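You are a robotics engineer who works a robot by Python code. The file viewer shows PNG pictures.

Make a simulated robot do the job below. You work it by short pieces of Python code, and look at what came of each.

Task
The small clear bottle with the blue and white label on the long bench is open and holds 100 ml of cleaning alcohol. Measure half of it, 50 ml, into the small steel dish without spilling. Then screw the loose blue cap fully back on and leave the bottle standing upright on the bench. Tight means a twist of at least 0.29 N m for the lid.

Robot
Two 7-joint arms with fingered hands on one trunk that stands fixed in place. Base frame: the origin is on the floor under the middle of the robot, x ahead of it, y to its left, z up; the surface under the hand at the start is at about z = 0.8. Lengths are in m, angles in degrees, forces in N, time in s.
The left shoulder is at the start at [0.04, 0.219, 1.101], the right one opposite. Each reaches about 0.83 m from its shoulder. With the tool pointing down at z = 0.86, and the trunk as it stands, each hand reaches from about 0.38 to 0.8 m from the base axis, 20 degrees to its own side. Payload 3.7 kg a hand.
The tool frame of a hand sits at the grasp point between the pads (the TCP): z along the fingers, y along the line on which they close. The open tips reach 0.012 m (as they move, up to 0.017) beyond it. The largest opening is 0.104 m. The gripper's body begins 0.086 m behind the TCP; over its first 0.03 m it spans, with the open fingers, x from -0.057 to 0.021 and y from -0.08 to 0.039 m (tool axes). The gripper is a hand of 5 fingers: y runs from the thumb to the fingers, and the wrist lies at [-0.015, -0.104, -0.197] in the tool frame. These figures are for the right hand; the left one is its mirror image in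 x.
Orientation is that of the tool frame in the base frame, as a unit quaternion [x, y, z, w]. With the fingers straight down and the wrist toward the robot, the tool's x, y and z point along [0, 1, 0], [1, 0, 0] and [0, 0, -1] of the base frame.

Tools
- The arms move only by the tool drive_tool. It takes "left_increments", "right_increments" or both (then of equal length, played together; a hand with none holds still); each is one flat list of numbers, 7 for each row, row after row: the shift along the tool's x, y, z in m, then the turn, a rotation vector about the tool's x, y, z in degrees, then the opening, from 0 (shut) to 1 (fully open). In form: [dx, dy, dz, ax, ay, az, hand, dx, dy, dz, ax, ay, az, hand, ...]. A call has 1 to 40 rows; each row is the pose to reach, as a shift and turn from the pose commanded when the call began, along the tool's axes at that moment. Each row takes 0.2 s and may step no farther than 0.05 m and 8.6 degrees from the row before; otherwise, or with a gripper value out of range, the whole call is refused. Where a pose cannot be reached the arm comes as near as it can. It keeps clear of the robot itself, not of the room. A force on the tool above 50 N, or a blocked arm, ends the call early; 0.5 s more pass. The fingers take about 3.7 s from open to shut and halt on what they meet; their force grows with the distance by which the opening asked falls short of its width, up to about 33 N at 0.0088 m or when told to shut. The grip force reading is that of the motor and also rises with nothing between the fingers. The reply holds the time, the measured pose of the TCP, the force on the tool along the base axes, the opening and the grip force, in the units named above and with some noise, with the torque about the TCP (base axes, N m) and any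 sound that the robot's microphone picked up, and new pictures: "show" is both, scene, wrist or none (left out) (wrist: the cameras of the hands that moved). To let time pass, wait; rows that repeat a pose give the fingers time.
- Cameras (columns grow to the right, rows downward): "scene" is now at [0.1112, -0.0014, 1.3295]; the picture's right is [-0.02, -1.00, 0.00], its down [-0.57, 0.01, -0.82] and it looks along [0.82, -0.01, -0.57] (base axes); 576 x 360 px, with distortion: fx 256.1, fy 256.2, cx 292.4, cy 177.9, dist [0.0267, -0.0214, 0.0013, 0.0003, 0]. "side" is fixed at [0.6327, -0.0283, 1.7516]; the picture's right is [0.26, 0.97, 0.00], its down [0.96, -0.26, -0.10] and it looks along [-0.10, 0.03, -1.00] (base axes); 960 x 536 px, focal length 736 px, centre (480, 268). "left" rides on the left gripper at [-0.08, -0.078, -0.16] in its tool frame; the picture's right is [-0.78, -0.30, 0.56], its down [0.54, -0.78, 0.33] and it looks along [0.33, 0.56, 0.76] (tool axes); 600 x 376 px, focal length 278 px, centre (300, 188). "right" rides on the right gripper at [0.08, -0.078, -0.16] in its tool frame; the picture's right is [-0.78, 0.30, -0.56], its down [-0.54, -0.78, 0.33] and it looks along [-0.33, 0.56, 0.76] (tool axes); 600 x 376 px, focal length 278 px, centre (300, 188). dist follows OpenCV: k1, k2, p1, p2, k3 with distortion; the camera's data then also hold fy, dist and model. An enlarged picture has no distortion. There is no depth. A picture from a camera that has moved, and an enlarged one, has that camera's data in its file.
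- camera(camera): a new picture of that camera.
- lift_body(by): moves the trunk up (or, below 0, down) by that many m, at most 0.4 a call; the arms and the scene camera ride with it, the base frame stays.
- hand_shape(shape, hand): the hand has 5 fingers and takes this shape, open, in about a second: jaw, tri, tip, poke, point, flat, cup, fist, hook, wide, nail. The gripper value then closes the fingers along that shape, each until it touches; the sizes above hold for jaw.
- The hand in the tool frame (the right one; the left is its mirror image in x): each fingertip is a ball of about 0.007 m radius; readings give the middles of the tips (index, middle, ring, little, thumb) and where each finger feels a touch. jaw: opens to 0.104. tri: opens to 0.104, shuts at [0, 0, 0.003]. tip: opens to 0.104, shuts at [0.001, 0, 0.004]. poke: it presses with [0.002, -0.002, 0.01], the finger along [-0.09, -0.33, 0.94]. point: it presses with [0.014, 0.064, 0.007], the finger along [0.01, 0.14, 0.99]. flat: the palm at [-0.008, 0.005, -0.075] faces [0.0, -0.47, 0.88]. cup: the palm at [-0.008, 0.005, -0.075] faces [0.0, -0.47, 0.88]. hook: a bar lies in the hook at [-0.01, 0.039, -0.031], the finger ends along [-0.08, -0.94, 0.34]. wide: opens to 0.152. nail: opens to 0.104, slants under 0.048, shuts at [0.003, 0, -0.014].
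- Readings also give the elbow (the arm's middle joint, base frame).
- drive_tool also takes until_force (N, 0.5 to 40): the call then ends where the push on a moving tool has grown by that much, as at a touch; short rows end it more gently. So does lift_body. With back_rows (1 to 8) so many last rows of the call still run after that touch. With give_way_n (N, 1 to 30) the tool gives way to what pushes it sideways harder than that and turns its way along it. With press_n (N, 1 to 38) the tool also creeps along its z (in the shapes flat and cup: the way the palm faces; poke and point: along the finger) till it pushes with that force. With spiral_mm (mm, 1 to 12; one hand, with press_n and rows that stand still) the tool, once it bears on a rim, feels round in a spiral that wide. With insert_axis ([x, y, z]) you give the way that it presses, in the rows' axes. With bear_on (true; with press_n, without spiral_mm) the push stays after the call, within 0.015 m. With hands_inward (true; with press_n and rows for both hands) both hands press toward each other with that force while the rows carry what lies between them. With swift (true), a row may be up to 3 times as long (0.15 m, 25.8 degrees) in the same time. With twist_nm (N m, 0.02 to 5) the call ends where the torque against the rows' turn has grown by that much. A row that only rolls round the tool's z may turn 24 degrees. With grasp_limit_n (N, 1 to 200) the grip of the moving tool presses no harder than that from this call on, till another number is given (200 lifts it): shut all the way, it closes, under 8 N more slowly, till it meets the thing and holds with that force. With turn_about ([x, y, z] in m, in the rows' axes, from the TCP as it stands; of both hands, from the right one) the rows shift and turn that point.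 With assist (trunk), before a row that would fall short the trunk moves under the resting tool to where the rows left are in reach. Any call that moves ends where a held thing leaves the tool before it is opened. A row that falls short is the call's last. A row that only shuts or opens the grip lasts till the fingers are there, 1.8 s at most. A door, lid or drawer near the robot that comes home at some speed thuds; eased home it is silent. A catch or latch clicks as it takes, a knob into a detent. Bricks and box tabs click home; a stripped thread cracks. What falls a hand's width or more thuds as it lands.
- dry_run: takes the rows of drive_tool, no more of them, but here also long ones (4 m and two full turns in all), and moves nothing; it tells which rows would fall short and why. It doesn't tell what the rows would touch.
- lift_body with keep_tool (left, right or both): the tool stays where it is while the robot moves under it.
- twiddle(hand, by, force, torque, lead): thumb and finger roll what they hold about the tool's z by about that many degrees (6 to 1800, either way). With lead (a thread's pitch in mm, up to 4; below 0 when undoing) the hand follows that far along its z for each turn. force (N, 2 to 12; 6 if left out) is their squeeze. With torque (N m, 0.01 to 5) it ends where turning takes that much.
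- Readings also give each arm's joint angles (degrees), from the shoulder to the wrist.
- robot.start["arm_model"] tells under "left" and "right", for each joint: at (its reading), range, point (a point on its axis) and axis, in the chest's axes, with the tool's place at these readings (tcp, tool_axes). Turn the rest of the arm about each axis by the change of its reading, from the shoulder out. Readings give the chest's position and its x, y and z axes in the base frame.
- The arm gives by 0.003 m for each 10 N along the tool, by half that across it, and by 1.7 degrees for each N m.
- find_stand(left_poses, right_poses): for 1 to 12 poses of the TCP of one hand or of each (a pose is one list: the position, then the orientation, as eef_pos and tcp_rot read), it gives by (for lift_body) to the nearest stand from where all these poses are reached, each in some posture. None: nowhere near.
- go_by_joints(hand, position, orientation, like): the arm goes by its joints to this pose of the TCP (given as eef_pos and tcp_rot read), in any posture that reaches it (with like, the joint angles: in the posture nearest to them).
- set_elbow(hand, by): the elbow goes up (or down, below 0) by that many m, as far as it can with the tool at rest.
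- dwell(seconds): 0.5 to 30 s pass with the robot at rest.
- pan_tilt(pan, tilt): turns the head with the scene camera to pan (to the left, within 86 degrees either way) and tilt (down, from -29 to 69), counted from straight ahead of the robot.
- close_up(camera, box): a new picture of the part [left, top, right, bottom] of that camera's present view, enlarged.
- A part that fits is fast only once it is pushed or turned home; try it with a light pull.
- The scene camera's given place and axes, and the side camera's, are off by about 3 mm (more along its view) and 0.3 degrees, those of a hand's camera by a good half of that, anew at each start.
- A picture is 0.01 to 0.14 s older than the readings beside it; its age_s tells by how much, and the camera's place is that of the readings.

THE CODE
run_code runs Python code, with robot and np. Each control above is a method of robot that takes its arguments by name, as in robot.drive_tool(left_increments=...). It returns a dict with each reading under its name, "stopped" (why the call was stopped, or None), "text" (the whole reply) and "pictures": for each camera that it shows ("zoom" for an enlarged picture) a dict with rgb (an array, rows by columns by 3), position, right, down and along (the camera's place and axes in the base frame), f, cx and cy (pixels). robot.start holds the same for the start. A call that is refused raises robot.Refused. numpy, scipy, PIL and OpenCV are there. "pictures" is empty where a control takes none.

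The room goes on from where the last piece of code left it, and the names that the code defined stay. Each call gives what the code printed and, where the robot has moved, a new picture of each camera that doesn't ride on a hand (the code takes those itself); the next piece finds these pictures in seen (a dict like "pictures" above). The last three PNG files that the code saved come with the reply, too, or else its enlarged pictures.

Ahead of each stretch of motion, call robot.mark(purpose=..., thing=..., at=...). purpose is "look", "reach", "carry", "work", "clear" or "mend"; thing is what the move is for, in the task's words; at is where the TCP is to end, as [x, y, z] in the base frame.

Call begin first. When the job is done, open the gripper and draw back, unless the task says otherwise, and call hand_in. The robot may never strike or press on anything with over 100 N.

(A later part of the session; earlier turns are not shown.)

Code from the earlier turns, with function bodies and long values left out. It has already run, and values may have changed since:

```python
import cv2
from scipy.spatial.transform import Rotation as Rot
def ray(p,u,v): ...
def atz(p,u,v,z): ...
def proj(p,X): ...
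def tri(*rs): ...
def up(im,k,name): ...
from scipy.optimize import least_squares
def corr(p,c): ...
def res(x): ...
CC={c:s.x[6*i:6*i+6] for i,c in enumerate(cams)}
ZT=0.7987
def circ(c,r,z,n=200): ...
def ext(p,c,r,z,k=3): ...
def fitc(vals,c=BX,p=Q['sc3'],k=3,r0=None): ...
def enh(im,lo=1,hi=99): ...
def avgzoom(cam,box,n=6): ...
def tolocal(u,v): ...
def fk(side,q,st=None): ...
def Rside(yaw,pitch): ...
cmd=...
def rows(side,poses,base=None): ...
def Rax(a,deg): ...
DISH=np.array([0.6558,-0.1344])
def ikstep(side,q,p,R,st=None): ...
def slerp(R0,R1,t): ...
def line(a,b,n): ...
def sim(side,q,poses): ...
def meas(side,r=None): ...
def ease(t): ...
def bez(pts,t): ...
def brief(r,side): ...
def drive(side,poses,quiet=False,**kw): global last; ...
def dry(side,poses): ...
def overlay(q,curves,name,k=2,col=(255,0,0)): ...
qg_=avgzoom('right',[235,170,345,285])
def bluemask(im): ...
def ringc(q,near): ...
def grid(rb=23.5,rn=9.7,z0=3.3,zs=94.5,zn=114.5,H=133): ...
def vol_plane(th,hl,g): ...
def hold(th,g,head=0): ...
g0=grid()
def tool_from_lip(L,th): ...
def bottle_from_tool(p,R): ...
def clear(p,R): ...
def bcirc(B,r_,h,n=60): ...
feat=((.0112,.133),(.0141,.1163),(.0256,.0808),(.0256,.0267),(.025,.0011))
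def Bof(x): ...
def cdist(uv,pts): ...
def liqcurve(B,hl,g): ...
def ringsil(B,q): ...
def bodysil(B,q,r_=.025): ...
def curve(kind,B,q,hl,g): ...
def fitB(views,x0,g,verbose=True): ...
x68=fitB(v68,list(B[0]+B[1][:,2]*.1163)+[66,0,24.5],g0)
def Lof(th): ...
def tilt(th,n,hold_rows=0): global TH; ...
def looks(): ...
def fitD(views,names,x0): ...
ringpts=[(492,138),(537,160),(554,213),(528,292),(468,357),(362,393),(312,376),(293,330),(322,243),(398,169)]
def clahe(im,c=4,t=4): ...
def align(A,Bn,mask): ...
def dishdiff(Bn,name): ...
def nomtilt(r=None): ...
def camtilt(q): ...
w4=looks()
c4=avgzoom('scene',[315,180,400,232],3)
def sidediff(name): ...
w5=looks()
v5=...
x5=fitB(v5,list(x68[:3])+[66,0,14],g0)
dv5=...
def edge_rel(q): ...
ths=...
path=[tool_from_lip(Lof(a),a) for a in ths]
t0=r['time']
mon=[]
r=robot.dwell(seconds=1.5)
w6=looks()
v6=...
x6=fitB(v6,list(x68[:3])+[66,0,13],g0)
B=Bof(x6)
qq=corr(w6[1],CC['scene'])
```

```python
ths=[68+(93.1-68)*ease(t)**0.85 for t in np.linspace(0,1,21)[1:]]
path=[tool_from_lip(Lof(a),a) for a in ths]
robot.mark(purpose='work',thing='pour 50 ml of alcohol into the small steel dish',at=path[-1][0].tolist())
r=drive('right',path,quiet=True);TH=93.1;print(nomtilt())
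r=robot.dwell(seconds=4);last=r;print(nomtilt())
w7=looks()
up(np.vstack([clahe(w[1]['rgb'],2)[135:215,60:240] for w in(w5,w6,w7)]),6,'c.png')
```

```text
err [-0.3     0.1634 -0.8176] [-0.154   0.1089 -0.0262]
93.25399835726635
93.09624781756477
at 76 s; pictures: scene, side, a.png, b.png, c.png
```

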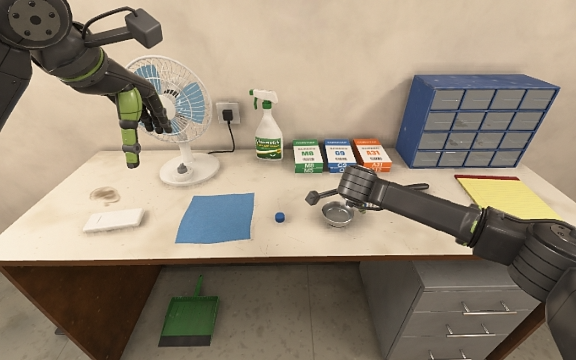

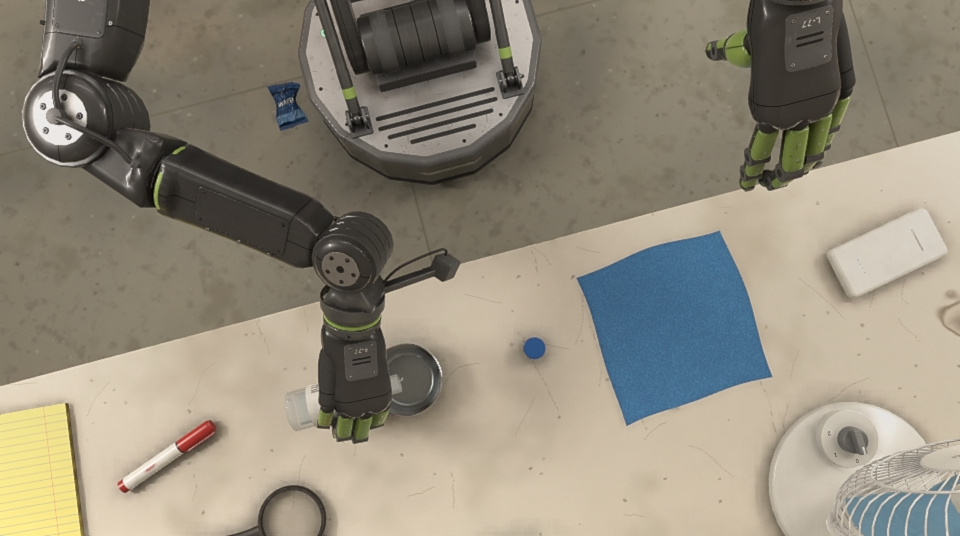

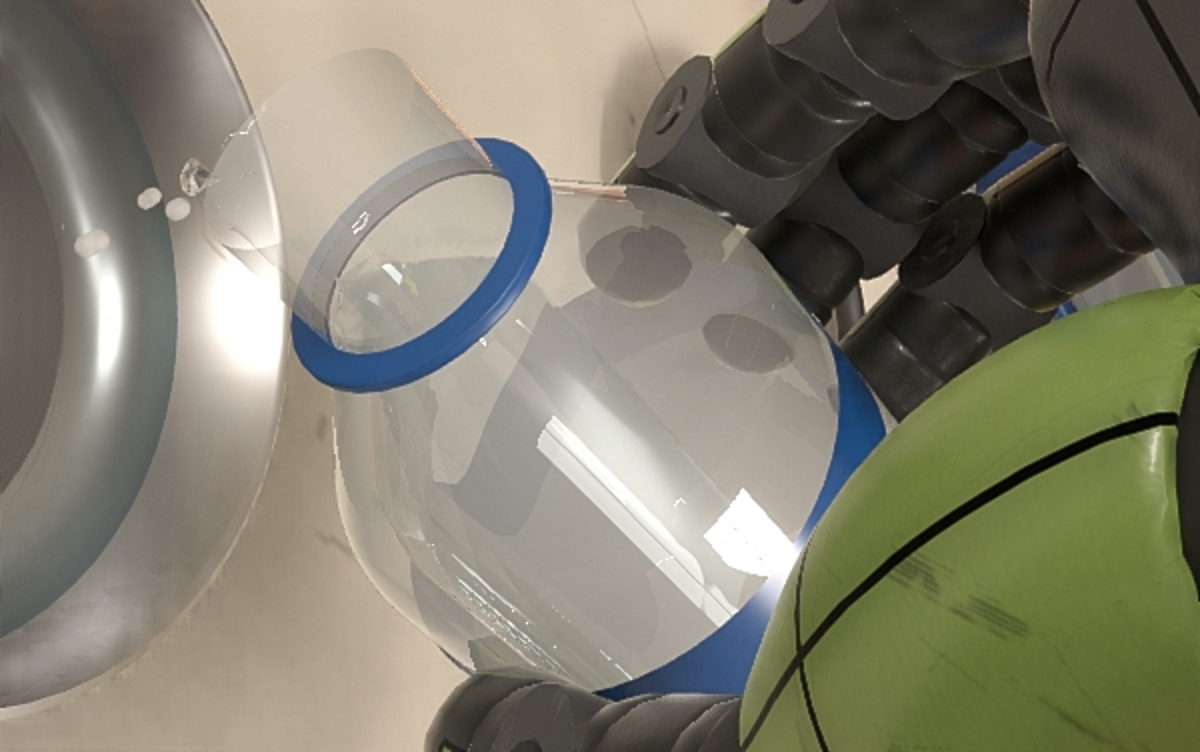

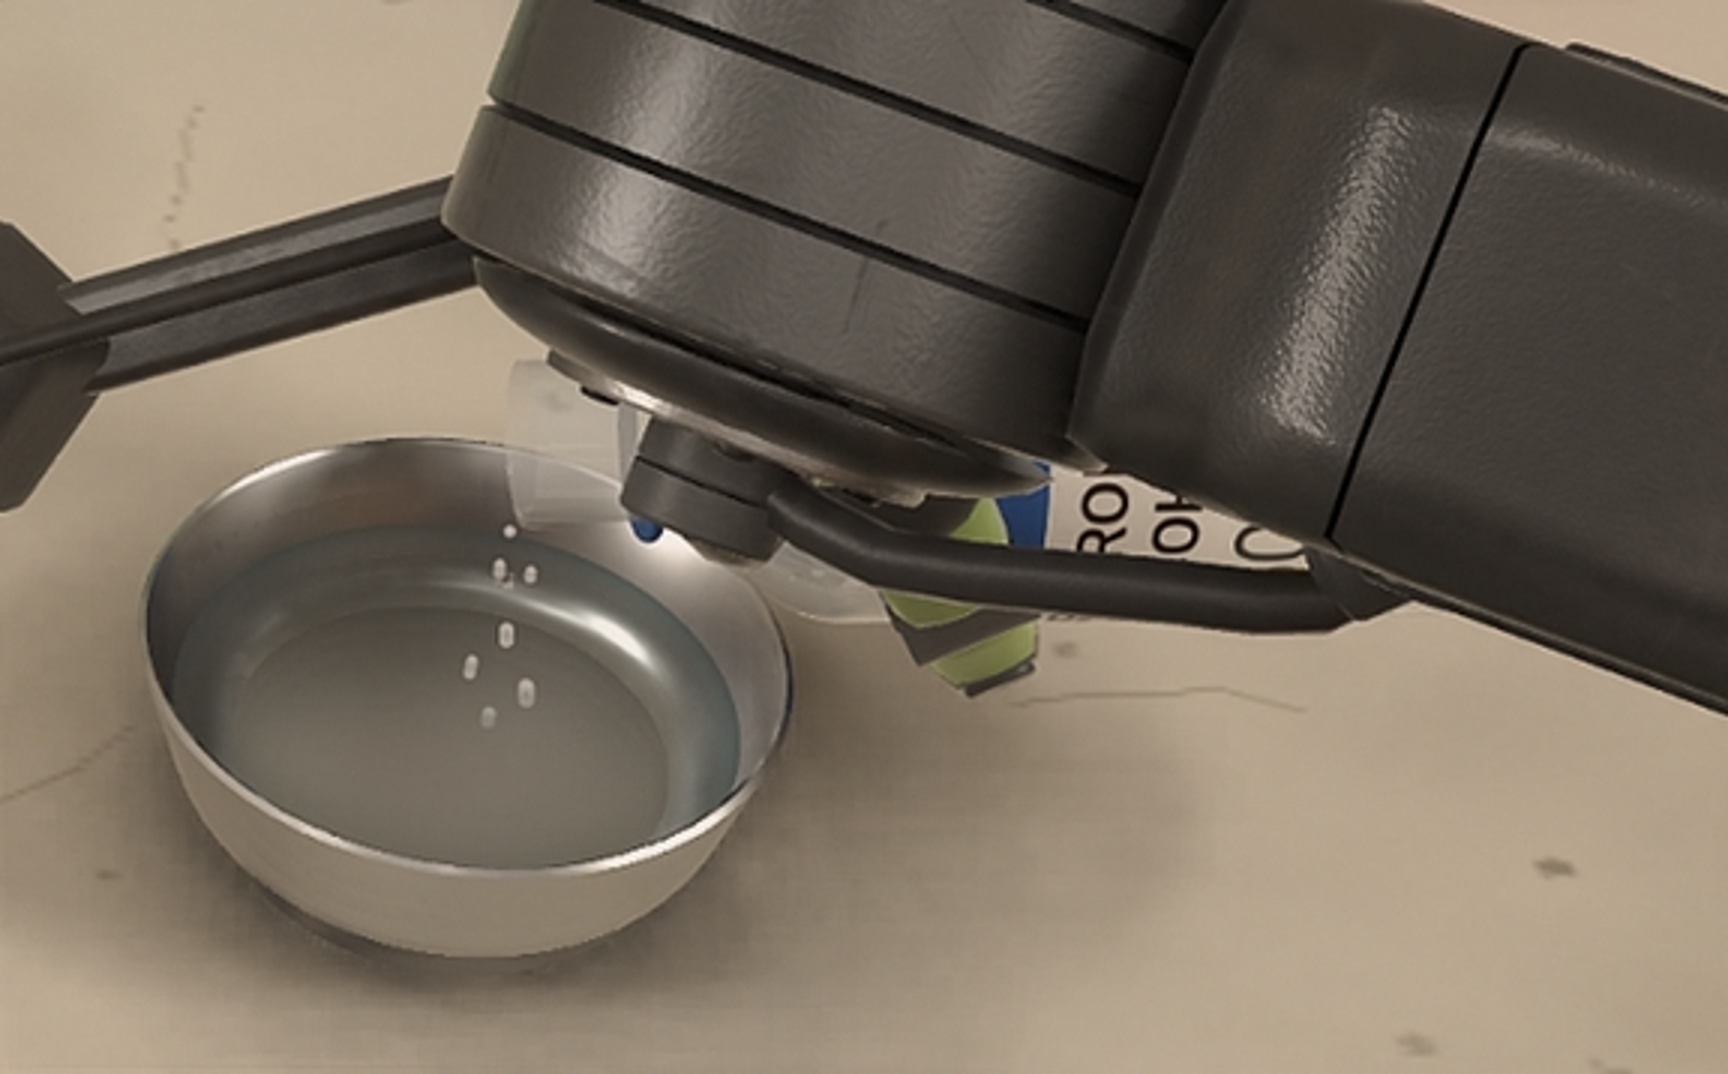

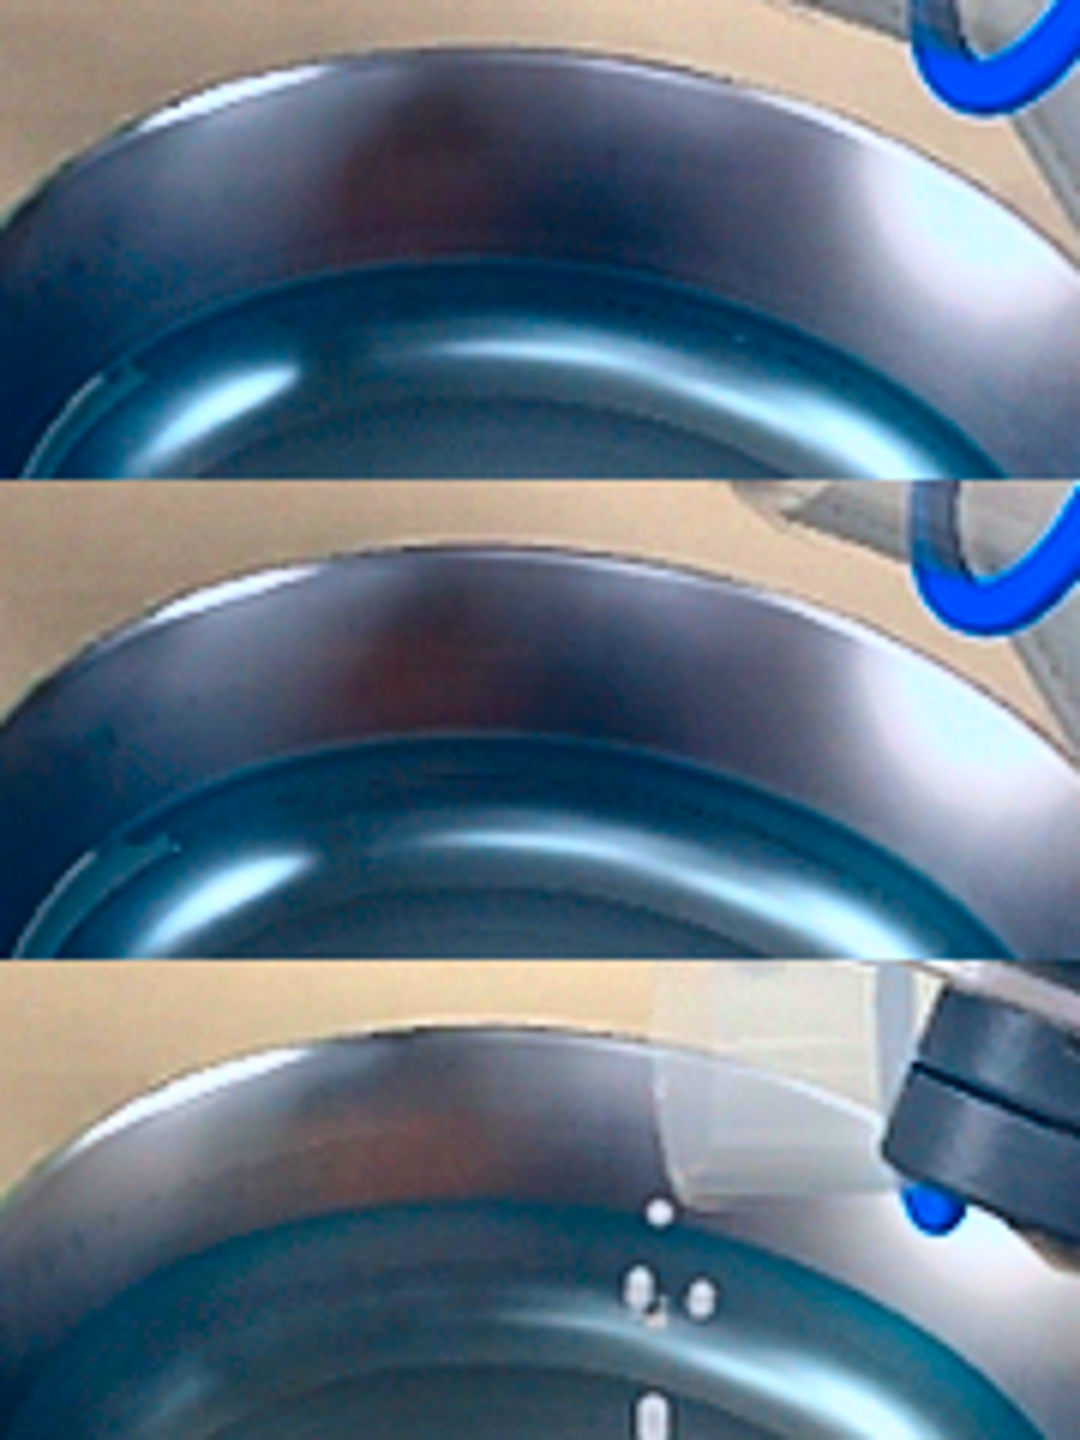

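```python
pm6=np.array([0.6567,-0.1958,0.8645]);Rm6=Rot.from_quat([0.73,0.677,0.078,0.059]).as_matrix()
b6,Rb6=Bof([*x6[:3],65.5,0.1])
T_b2=(Rb6.T@(pm6-b6),Rb6.T@Rm6)
BN=np.array([0.620,-0.029])
pf=np.array([*BN,ZT+.006])+T_b2[0];Rf=T_b2[1]
path=[tool_from_lip(Lof(a),a) for a in [93.1-25.1*t**1.7 for t in np.linspace(0,1,13)[1:]]]
pe,Re=path[-1]
for t in np.linspace(0,1,29)[1:]:
    s=ease(t)+0.25*t*(1-t)**2;u=min(t/.8,1);u=ease(u)+1.1*u*(1-u)**2
    path.append((bez([pe,pe+[0,.012,.08],pf+[.01,-.045,.08],pf+[0,0,.07],pf],s),slerp(Re,Rf,u)))
robot.mark(purpose='carry',thing='the small clear bottle',at=(pf-[0,0,.006]).tolist())
cl=min(clear(*ps)[0] for ps in path[12::2]);print(cl)
if cl>.008: r=drive('right',path)
else: tilt(68,14)
qa=avgzoom('right',[235,170,345,285],2);up(qa['rgb'],2,'a.png')
qc=avgzoom('scene',[264,182,360,242],2);up(qc['rgb'],3,'b.png')
```

```text
0.01505225901459086
t 84.9 stopped None
   right_eef_pos [0.6221, -0.0262, 0.8824]
   right_tcp_rot [0.646, 0.529, 0.43, -0.344]
   right_wrist_force [-0.4, -0.7, -0.7]
   right_wrist_torque [0.04, 0.02, 0.0]
   right_grip_width 0.0356
   right_gripper_force 20.0
   right_shape jaw
   right_fingertips [[0.0058, 0.0259, 0.0047], [-0.0116, 0.0272, 0.0056], [-0.0273, 0.0248, -0.0002], [-0.0427, 0.0197, -0.0116], [0.001, -0.0309, 0.0027]]
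   right_touch [[0.006, 0.0217, 0.0037], [-0.0109, 0.0228, 0.0033], [-0.0261, 0.0196, 0.0026], None, [0.0004, -0.0268, 0.003]]
   right_joint angles [47.2, 31.7, -53.8, 87.7, -133.5, 25.1, -97.0]
   right_elbow [0.2522, -0.3745, 0.922]
   right joints allow a turn about the tool's z of [130.0, -90.0]
   chest position [0.0022, 0.0003, 1.1018]
   err [-1.3928  1.3752 -0.417 ] [-0.301  -0.0982  0.1773]
at 85 s; pictures: scene, side, a.png, b.png
```

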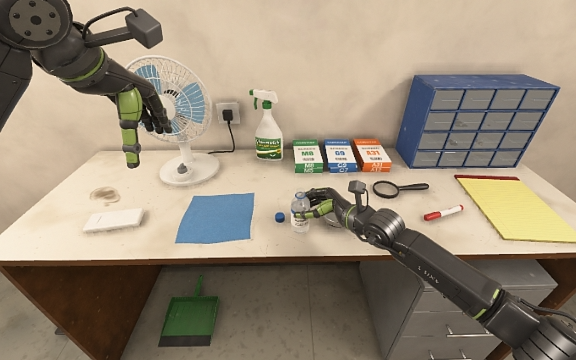

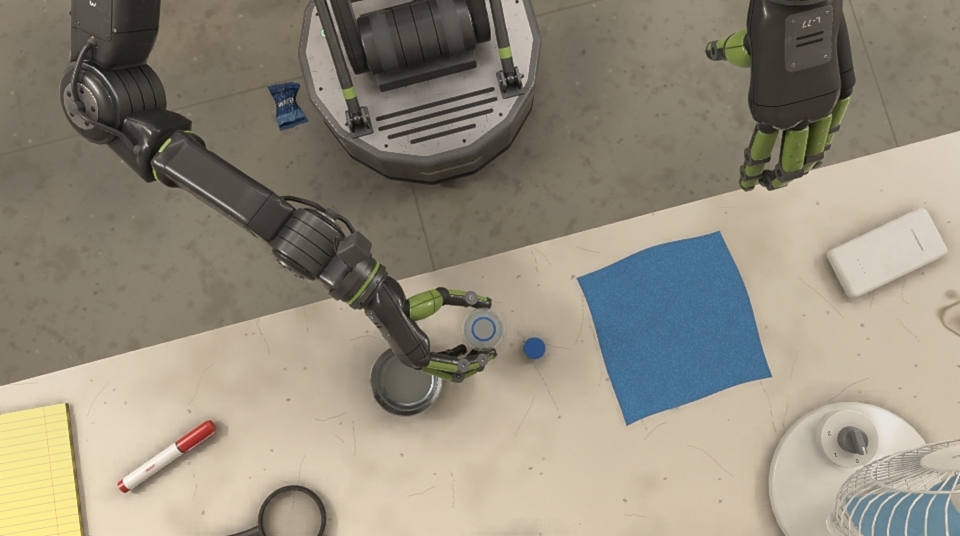

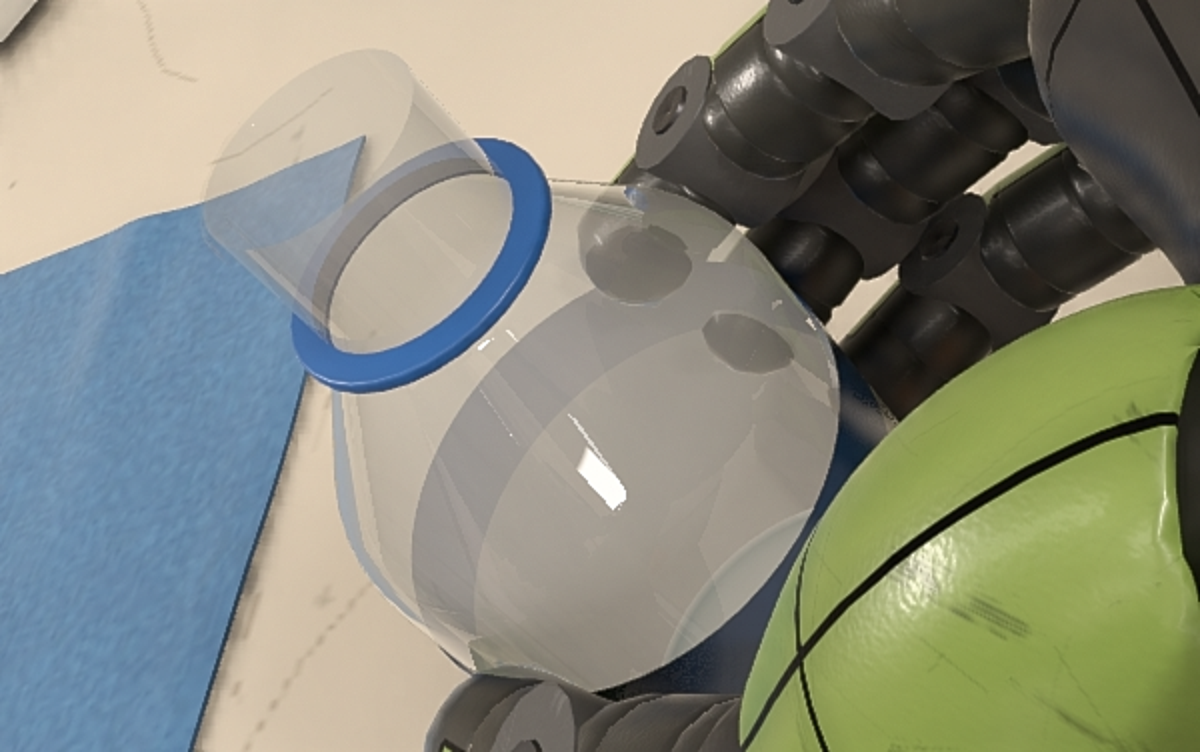

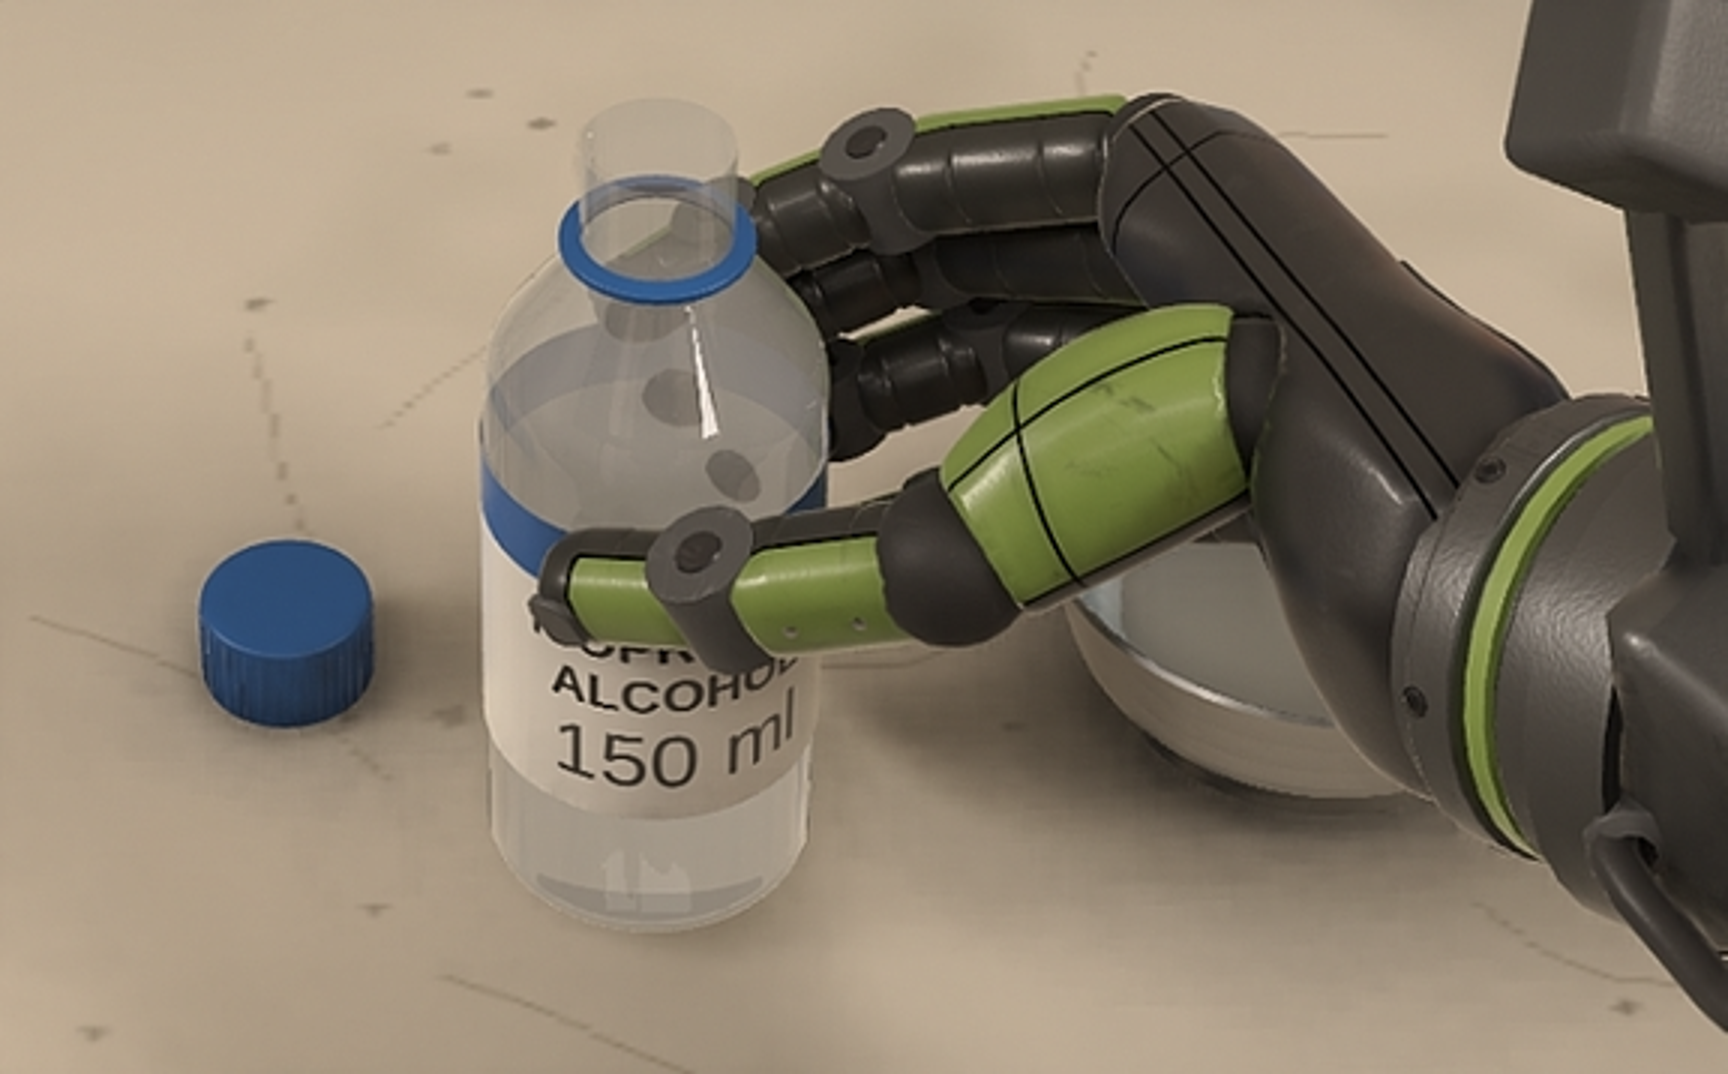

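```python
p0,R0=cmd['right']
r=drive('right',[(p0-[0,0,.001*i],R0) for i in range(1,10)],until_force=2.0)
def upfit(q,ring,ltop,liq,c0):
    def f(x):
        Rb=Rot.from_rotvec([x[3]*10,x[4]*10,0]).as_matrix();B=(np.array(x[:3])-Rb[:,2]*.1163,Rb)
        c=B[0]+Rb[:,2]*x[5]
        return np.concatenate([cdist(ringsil(B,q),np.array(ring)/2),cdist(proj(q,bcirc(B,.0256,.0808,150)),np.array(ltop)/2),cdist(proj(q,circ(c,.0235,c[2])),np.array(liq)/2),x[3:5]*3000])
    xx=np.array(c0,float);s=least_squares(lambda u:f(xx+(u-1)*1e-3),np.ones(6),diff_step=2e-2);x=xx+(s.x-1)*1e-3
    print(x[:3],np.degrees(x[3:5]*10),'level',x[5]*1e3,np.std(s.fun));return x[5]*1e3
h0=upfit(qg_,[(478,138),(523,159),(540,205),(515,290),(455,355),(355,393),(307,376),(288,335),(315,246),(388,170)],[(830,345),(838,400),(830,470),(806,535),(762,598),(708,647),(655,674),(597,691),(600,288),(540,327),(480,386),(440,462),(420,550)],[(770,369),(700,385),(640,422),(590,478),(553,545),(538,620)],[.645,-.0265,.915,0,0,.061])
h1=upfit(qa,[(488,138),(533,159),(551,210),(525,291),(465,356),(360,393),(310,376),(291,331),(320,243),(395,169)],[(833,345),(840,400),(834,470),(811,535),(767,598),(712,648),(657,676),(600,691),(596,289),(536,325),(476,385),(434,461),(412,550)],[(812,511),(770,527),(725,562),(690,605),(667,655)],[.62,-.028,.921,0,0,.032])
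print('left in bottle',100*(h1-3.3)/(h0-3.3))
```

```text
t 86.8 stopped stopped in row 7 (right hand): the force on the tool changed by as much as was asked; the commanded pose now lies on the row's line, as far along as the tool got
   right_eef_pos [0.6238, -0.026, 0.8776]
   right_tcp_rot [0.646, 0.529, 0.43, -0.344]
   right_wrist_force [-0.5, -0.4, 0.5]
   right_wrist_torque [-0.03, -0.04, 0.01]
   right_grip_width 0.0356
   right_gripper_force 19.9
   right_shape jaw
   right_fingertips [[0.0058, 0.0259, 0.0047], [-0.0116, 0.0272, 0.0056], [-0.0273, 0.0248, -0.0002], [-0.0427, 0.0197, -0.0116], [0.001, -0.0309, 0.0027]]
   right_touch [[0.0056, 0.022, 0.0042], [-0.0103, 0.0217, 0.0042], [-0.0262, 0.0204, 0.0021], None, [0.0001, -0.0271, 0.0033]]
   right_joint angles [47.0, 31.6, -54.0, 87.2, -133.4, 24.5, -97.4]
   right_elbow [0.2512, -0.3727, 0.925]
   right joints allow a turn about the tool's z of [130.0, -90.0]
   chest position [0.0015, 0.0009, 1.1003]
   stopped in row 7 (right hand) the force on the tool changed by as much as was asked; the commanded pose now lies on the row's line, as far along as the tool got
   err [0.3072 1.5752 3.783 ] [-0.301  -0.0982  0.1773]
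[ 0.6426 -0.0288  0.9179] [0.5872 0.1407] level 61.86592338774282 1.4722215544610264
[ 0.62   -0.029   0.9205] [-0.0876  0.1843] level 32.23669634371647 1.234976557851239
left in bottle 49.40875968459944
at 87 s; pictures: scene, side
```

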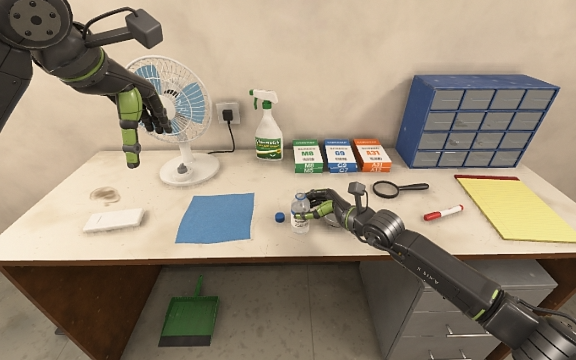

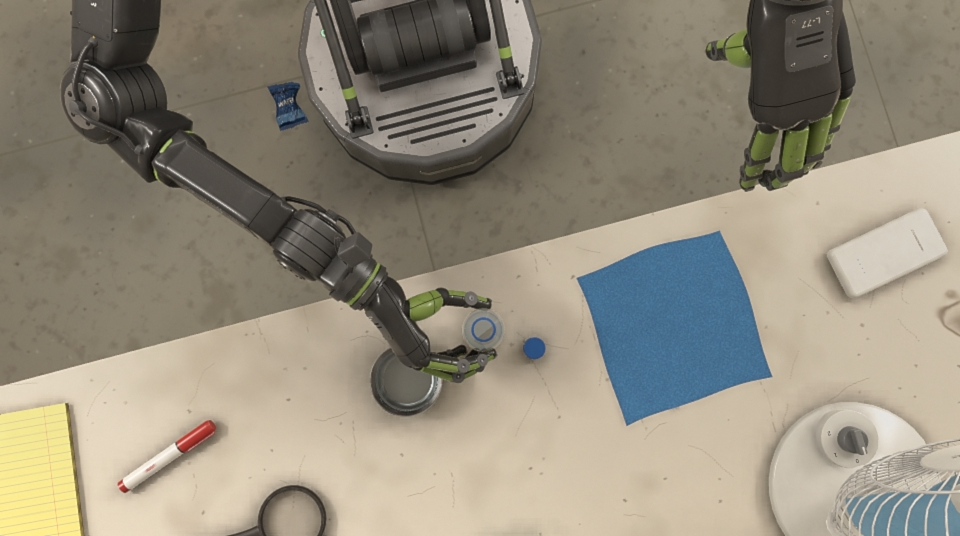

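```python
Rdown=np.array([[0,1,0],[1,0,0],[0,0,-1.]])
RL=Rax([0,0,1],-30)@Rdown
CAP=np.array([0.6594,0.0310]);GC=np.array([*CAP,ZT+.0135])
cmd['left']=meas('left');p0,R0=cmd['left'];print(p0)
pre=GC+[0,0,.032];n=18
path=[(bez([p0,p0+[.06,-.04,-.04],pre+[0,.012,.13],pre],ease(t)),slerp(R0,RL,ease(min(1,t*1.15))),1-0.52*min(1,t*1.2)) for t in np.linspace(0,1,n+1)[1:]]
ok=dry('left',path)
top=np.array([.621,-.028,.93])
print(robot.dry_run(left_increments=rows('left',path+[(GC,RL,.5),(top,RL,.5),(top,Rax([0,0,1],-60)@RL,.5)]))['text'])
if ok:
    robot.mark(purpose='reach',thing='the loose blue cap',at=GC.tolist())
    r=robot.hand_shape(shape='tip',hand='left');last=r
    r=drive('left',path,show='wrist');up(r['pictures']['left']['rgb'],2,'a.png')
    ql=avgzoom('left',[270,200,430,330],3);overlay(ql,[circ(CAP,.0141,ZT+.0155,40),circ(CAP,.0141,ZT,40)],'b.png')
```

```text
[0.5036 0.2296 1.1314]
max step 0.03669840328062505 2.8738745393546137
every row is in reach
left fingertips at the last pose, as now bent (base frame): [[0.704, -0.003, 0.842], [0.714, 0.011, 0.841], [0.723, 0.025, 0.845], [0.728, 0.039, 0.864], [0.606, 0.06, 0.843]]
every row is in reach
left fingertips at the last pose, as now bent (base frame): [[0.613, -0.086, 0.928], [0.63, -0.087, 0.927], [0.647, -0.088, 0.931], [0.662, -0.085, 0.95], [0.619, 0.031, 0.929]]
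t 92.3 stopped None
   left_eef_pos [0.6593, 0.0315, 0.8459]
   left_tcp_rot [0.865, 0.503, 0.001, -0.001]
   left_wrist_force [0.1, 0.8, -0.2]
   left_wrist_torque [0.02, 0.0, 0.0]
   left_grip_width 0.05
   left_gripper_force 0.0
   left_shape tip
   left_fingertips [[0.0002, 0.0316, 0.0042], [0.0094, -0.0042, -0.0472], [0.0249, -0.0069, -0.056], [0.0375, -0.0075, -0.0618], [0.0003, -0.0326, 0.0033]]
   left_joint angles [71.8, 12.8, -64.7, 59.3, 56.3, -61.7, 12.3]
   left_elbow [0.3414, 0.2695, 1.013]
   left joints allow a turn about the tool's z of [40.0, -80.0]
   chest position [0.004, -0.0004, 1.102]
   err [-0.1  0.5  1.7] [ 0.1564 -0.0419  0.3562]
at 92 s; pictures: scene, side, a.png, b.png
```

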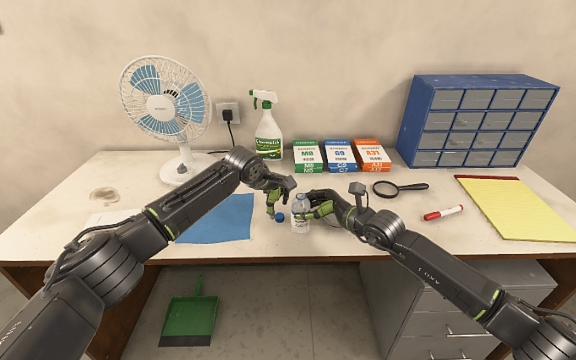

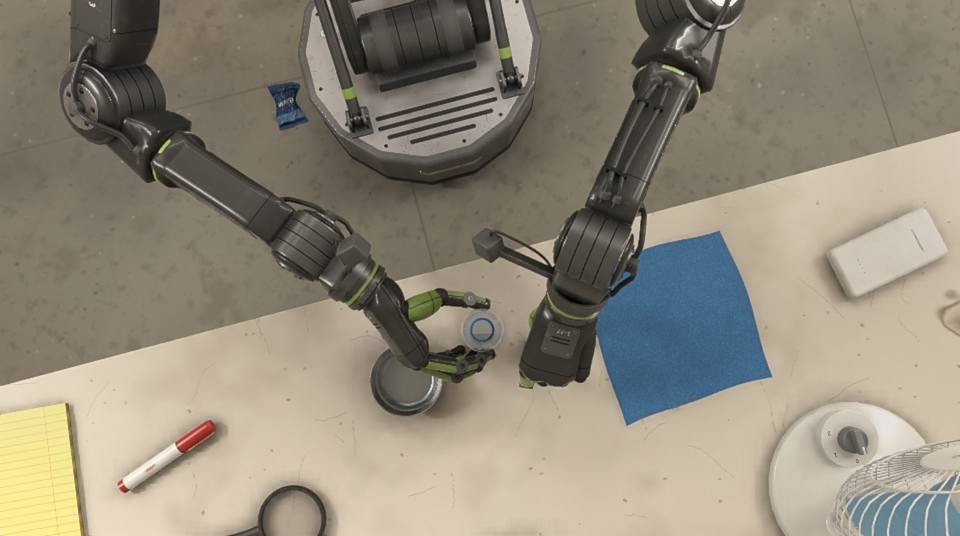

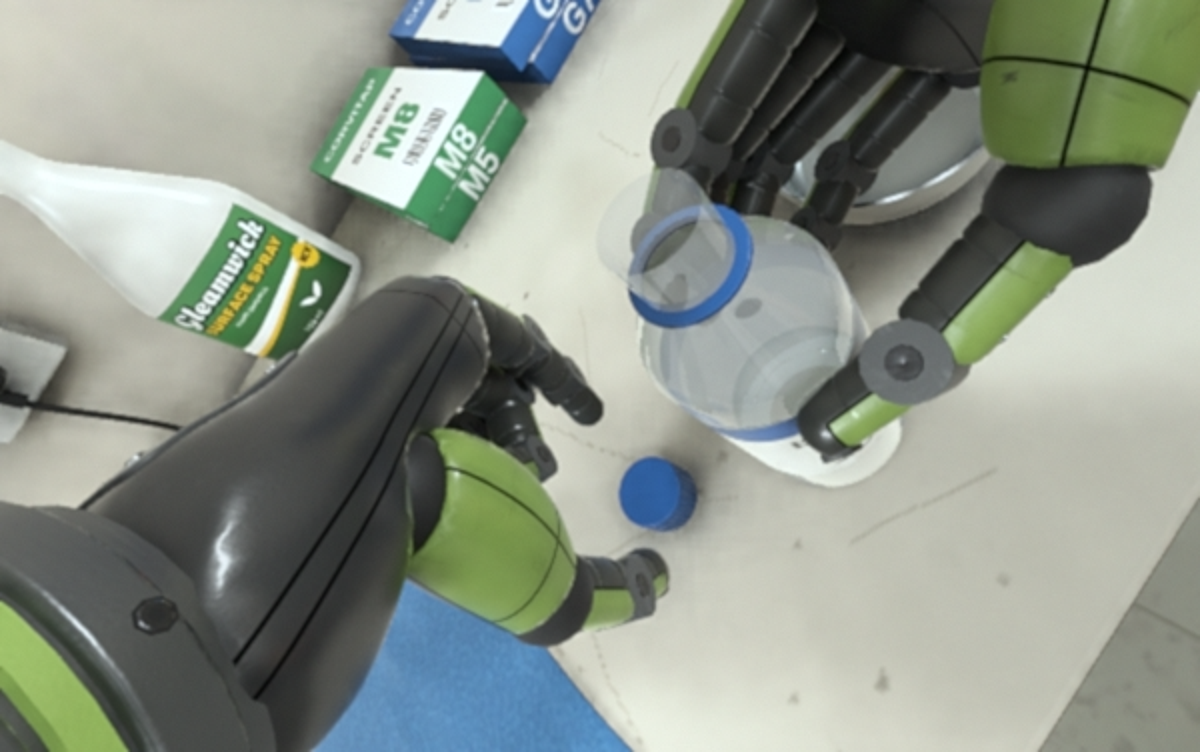

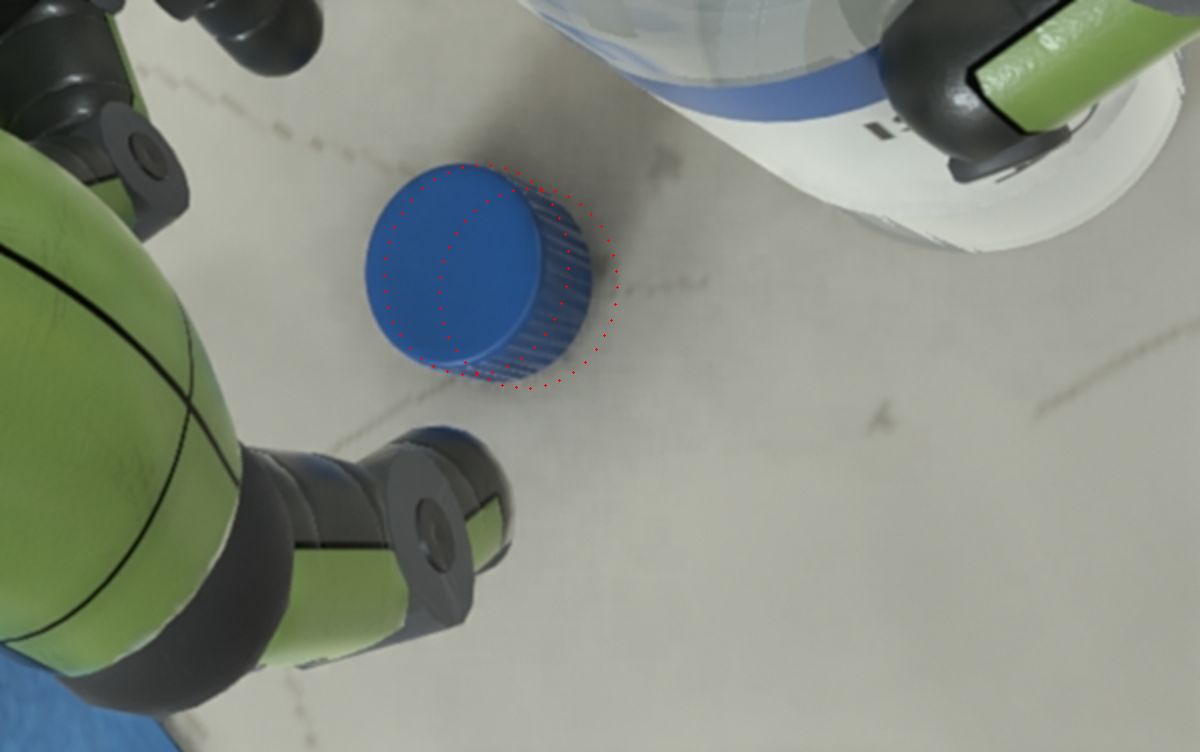

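```python
pm,Rm=meas('left');tips=np.array(last['left_fingertips'])[[0,4]]@Rm.T+pm
def ball(q,c,r_=.007,n=30):
    d=c-q['position'];d/=np.linalg.norm(d);a=np.cross(d,q['down']);a/=np.linalg.norm(a);b=np.cross(d,a);t=np.linspace(0,2*np.pi,n)[:,None]
    return c+r_*(a*np.cos(t)+b*np.sin(t))
ql=avgzoom('left',[260,180,400,310],3);print(Rm.T@(ql['position']-pm))
capc=[circ(CAP,.0141,ZT+.0155,40),circ(CAP,.0141,ZT,40)]
overlay(ql,capc+[ball(ql,t) for t in tips],'a.png')
qc=corr(avgzoom('scene',[250,180,330,232],3),CC['scene']);overlay(qc,capc+[ball(qc,t) for t in tips],'b.png',3)
qr=avgzoom('right',[235,130,400,285],3);overlay(qr,capc+[ball(qr,t) for t in tips],'c.png')
```

```text
[-0.0801 -0.0784 -0.1613]
at 92 s; pictures: a.png, b.png, c.png
```

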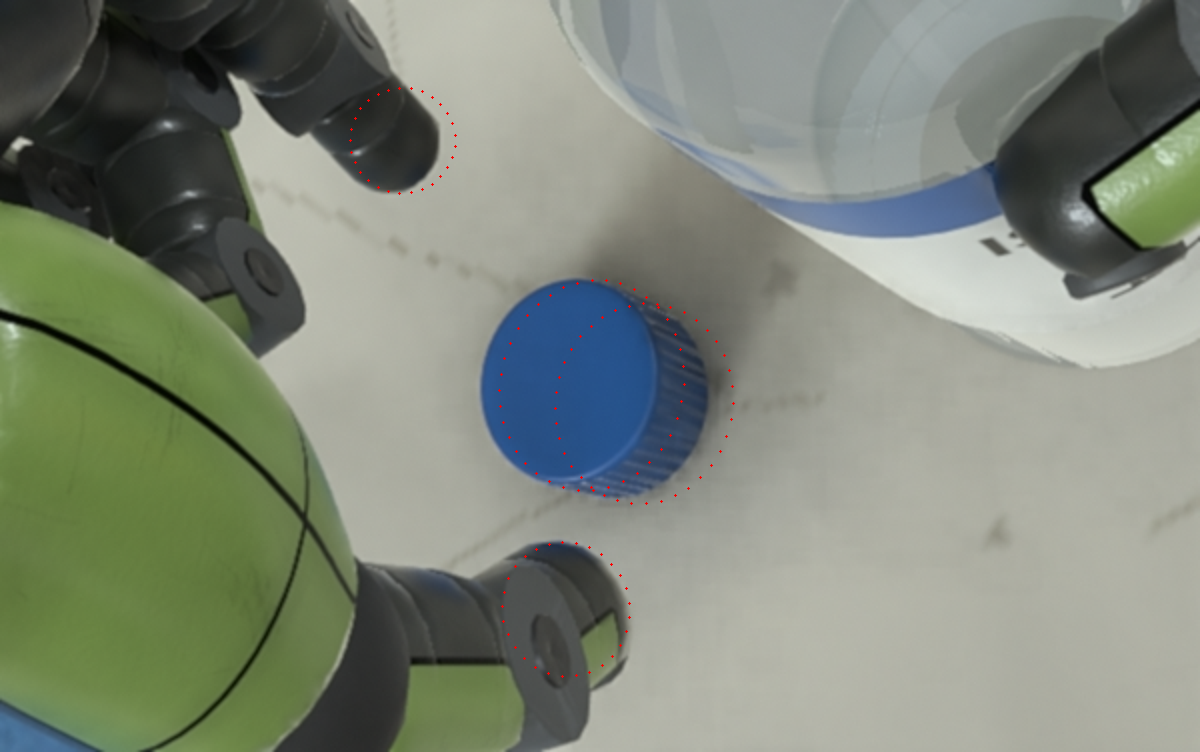

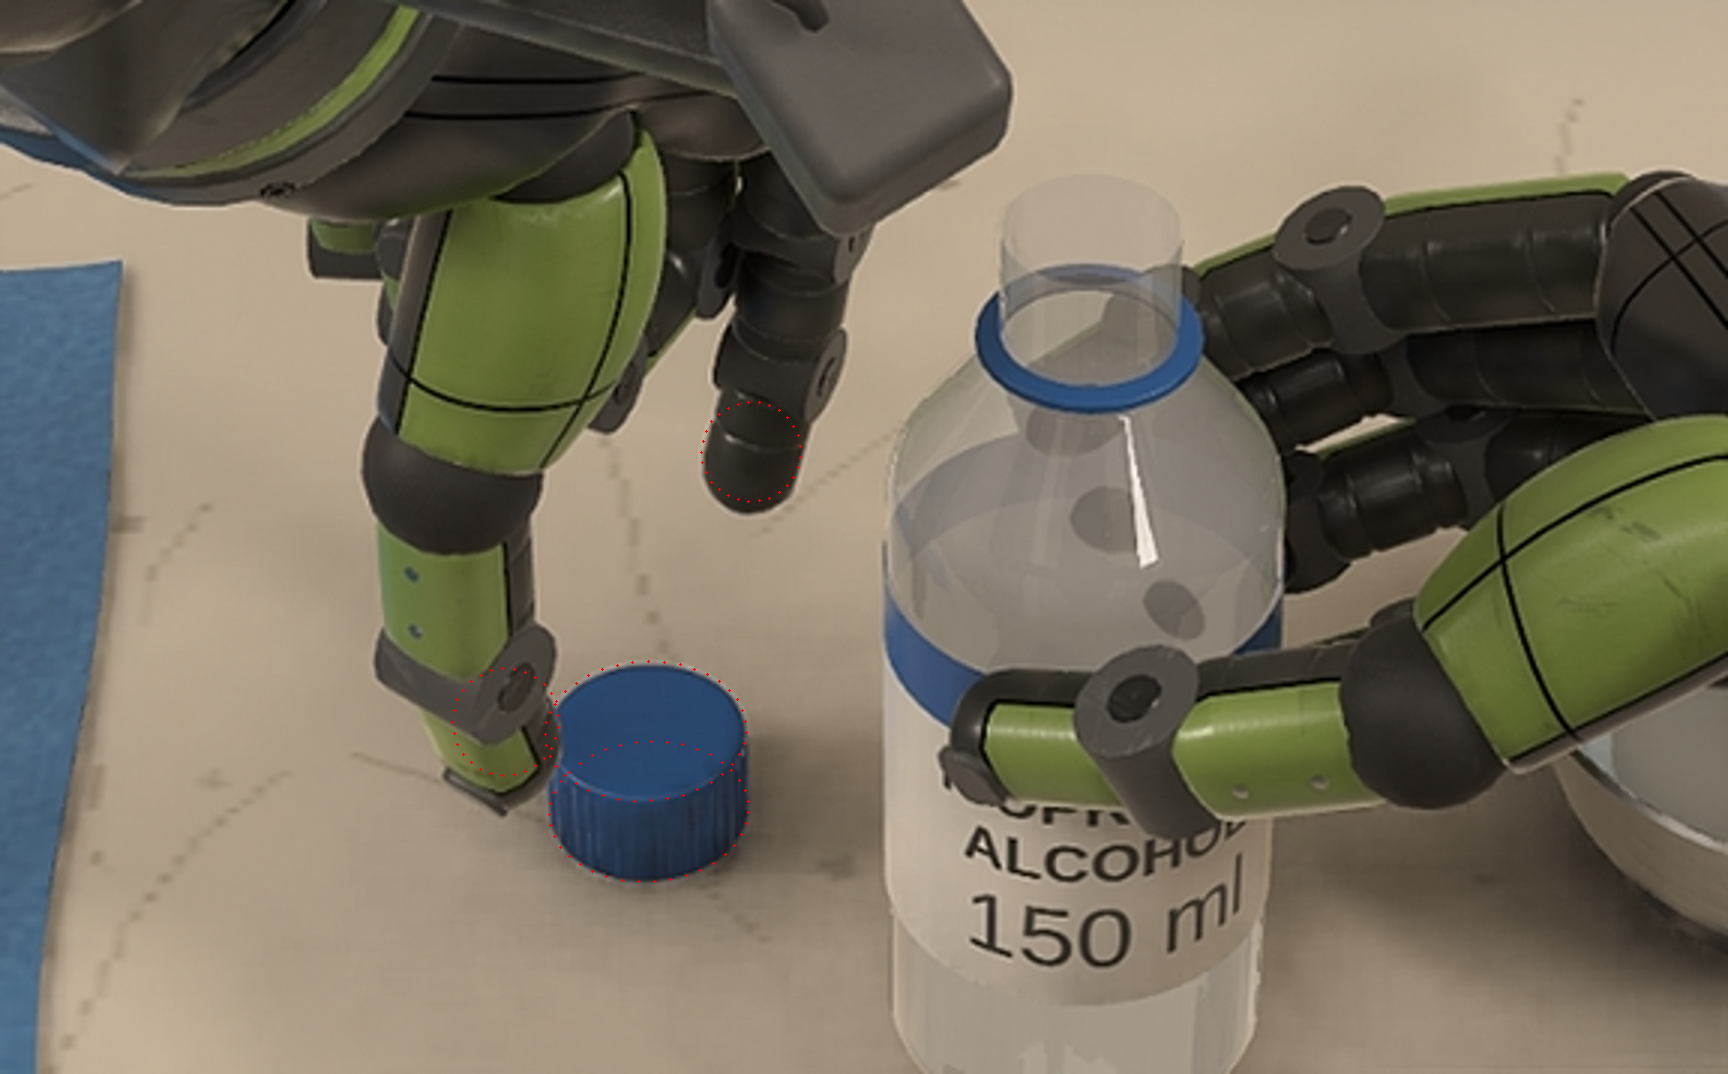

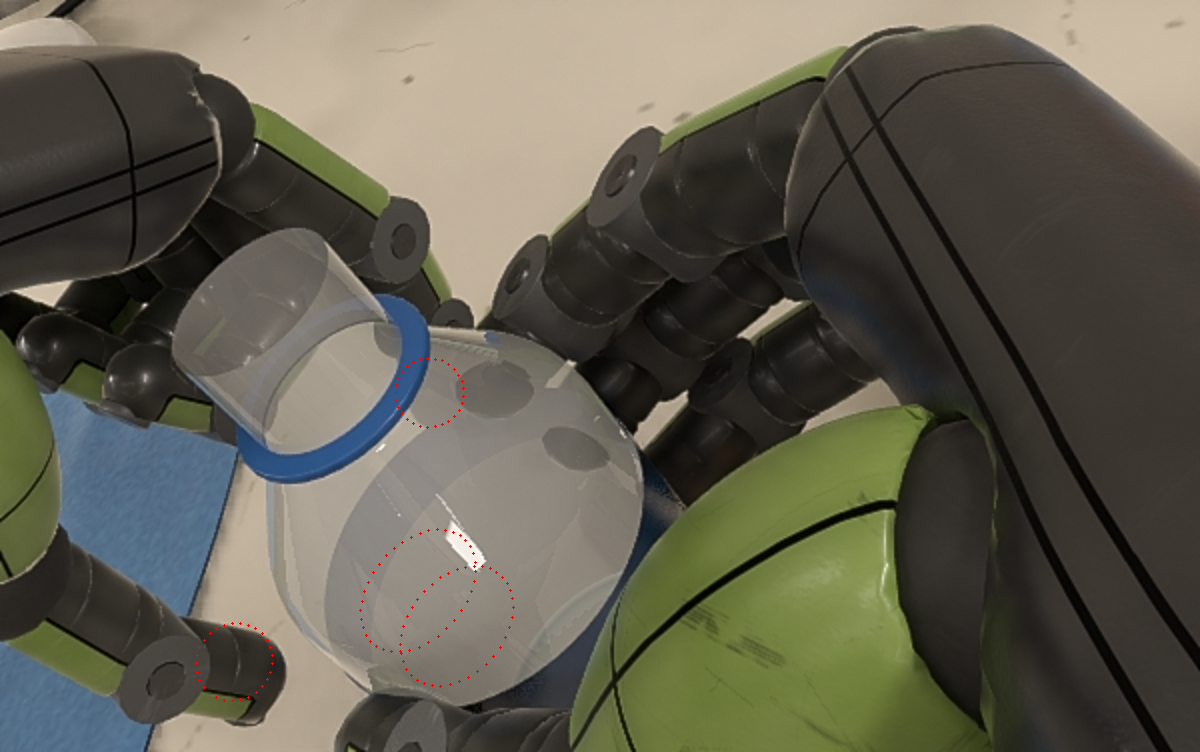

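```python
GC=np.array([0.6608,0.0310,0.8125]);p0,_=cmd['left']
robot.mark(purpose='reach',thing='the loose blue cap',at=GC.tolist())
r=drive('left',[(p0+(GC-p0)*ease(t),RL,0.48-0.07*t) for t in np.linspace(0,1,7)[1:]],until_force=4)
ql=avgzoom('left',[260,180,400,310],2);pm,Rm=meas('left');tips=np.array(last['left_fingertips'])[[0,4]]@Rm.T+pm
overlay(ql,[circ(pm,.0141,.7995+.0155,40)]+[ball(ql,t) for t in tips],'a.png')
qc=corr(avgzoom('scene',[255,190,310,230],2),CC['scene']);up(qc['rgb'],2,'b.png')
```

```text
t 94.3 stopped None
   left_eef_pos [0.6601, 0.0308, 0.8147]
   left_tcp_rot [0.865, 0.503, 0.0, -0.001]
   left_wrist_force [0.2, -0.5, -0.5]
   left_wrist_torque [0.03, 0.03, 0.02]
   left_grip_width 0.0435
   left_gripper_force 0.1
   left_shape tip
   left_fingertips [[0.0004, 0.0286, 0.0038], [0.0088, -0.0044, -0.0475], [0.0249, -0.0069, -0.056], [0.0375, -0.0075, -0.0618], [0.0005, -0.0304, 0.0035]]
   left_joint angles [69.1, 11.9, -65.1, 57.0, 55.0, -58.4, 11.2]
   left_elbow [0.3373, 0.2691, 0.9992]
   left joints allow a turn about the tool's z of [40.0, -80.0]
   chest position [0.004, -0.0005, 1.102]
   err [-0.7 -0.2  2.2] [0.0992 0.0573 0.3562]
at 94 s; pictures: scene, side, a.png, b.png
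```

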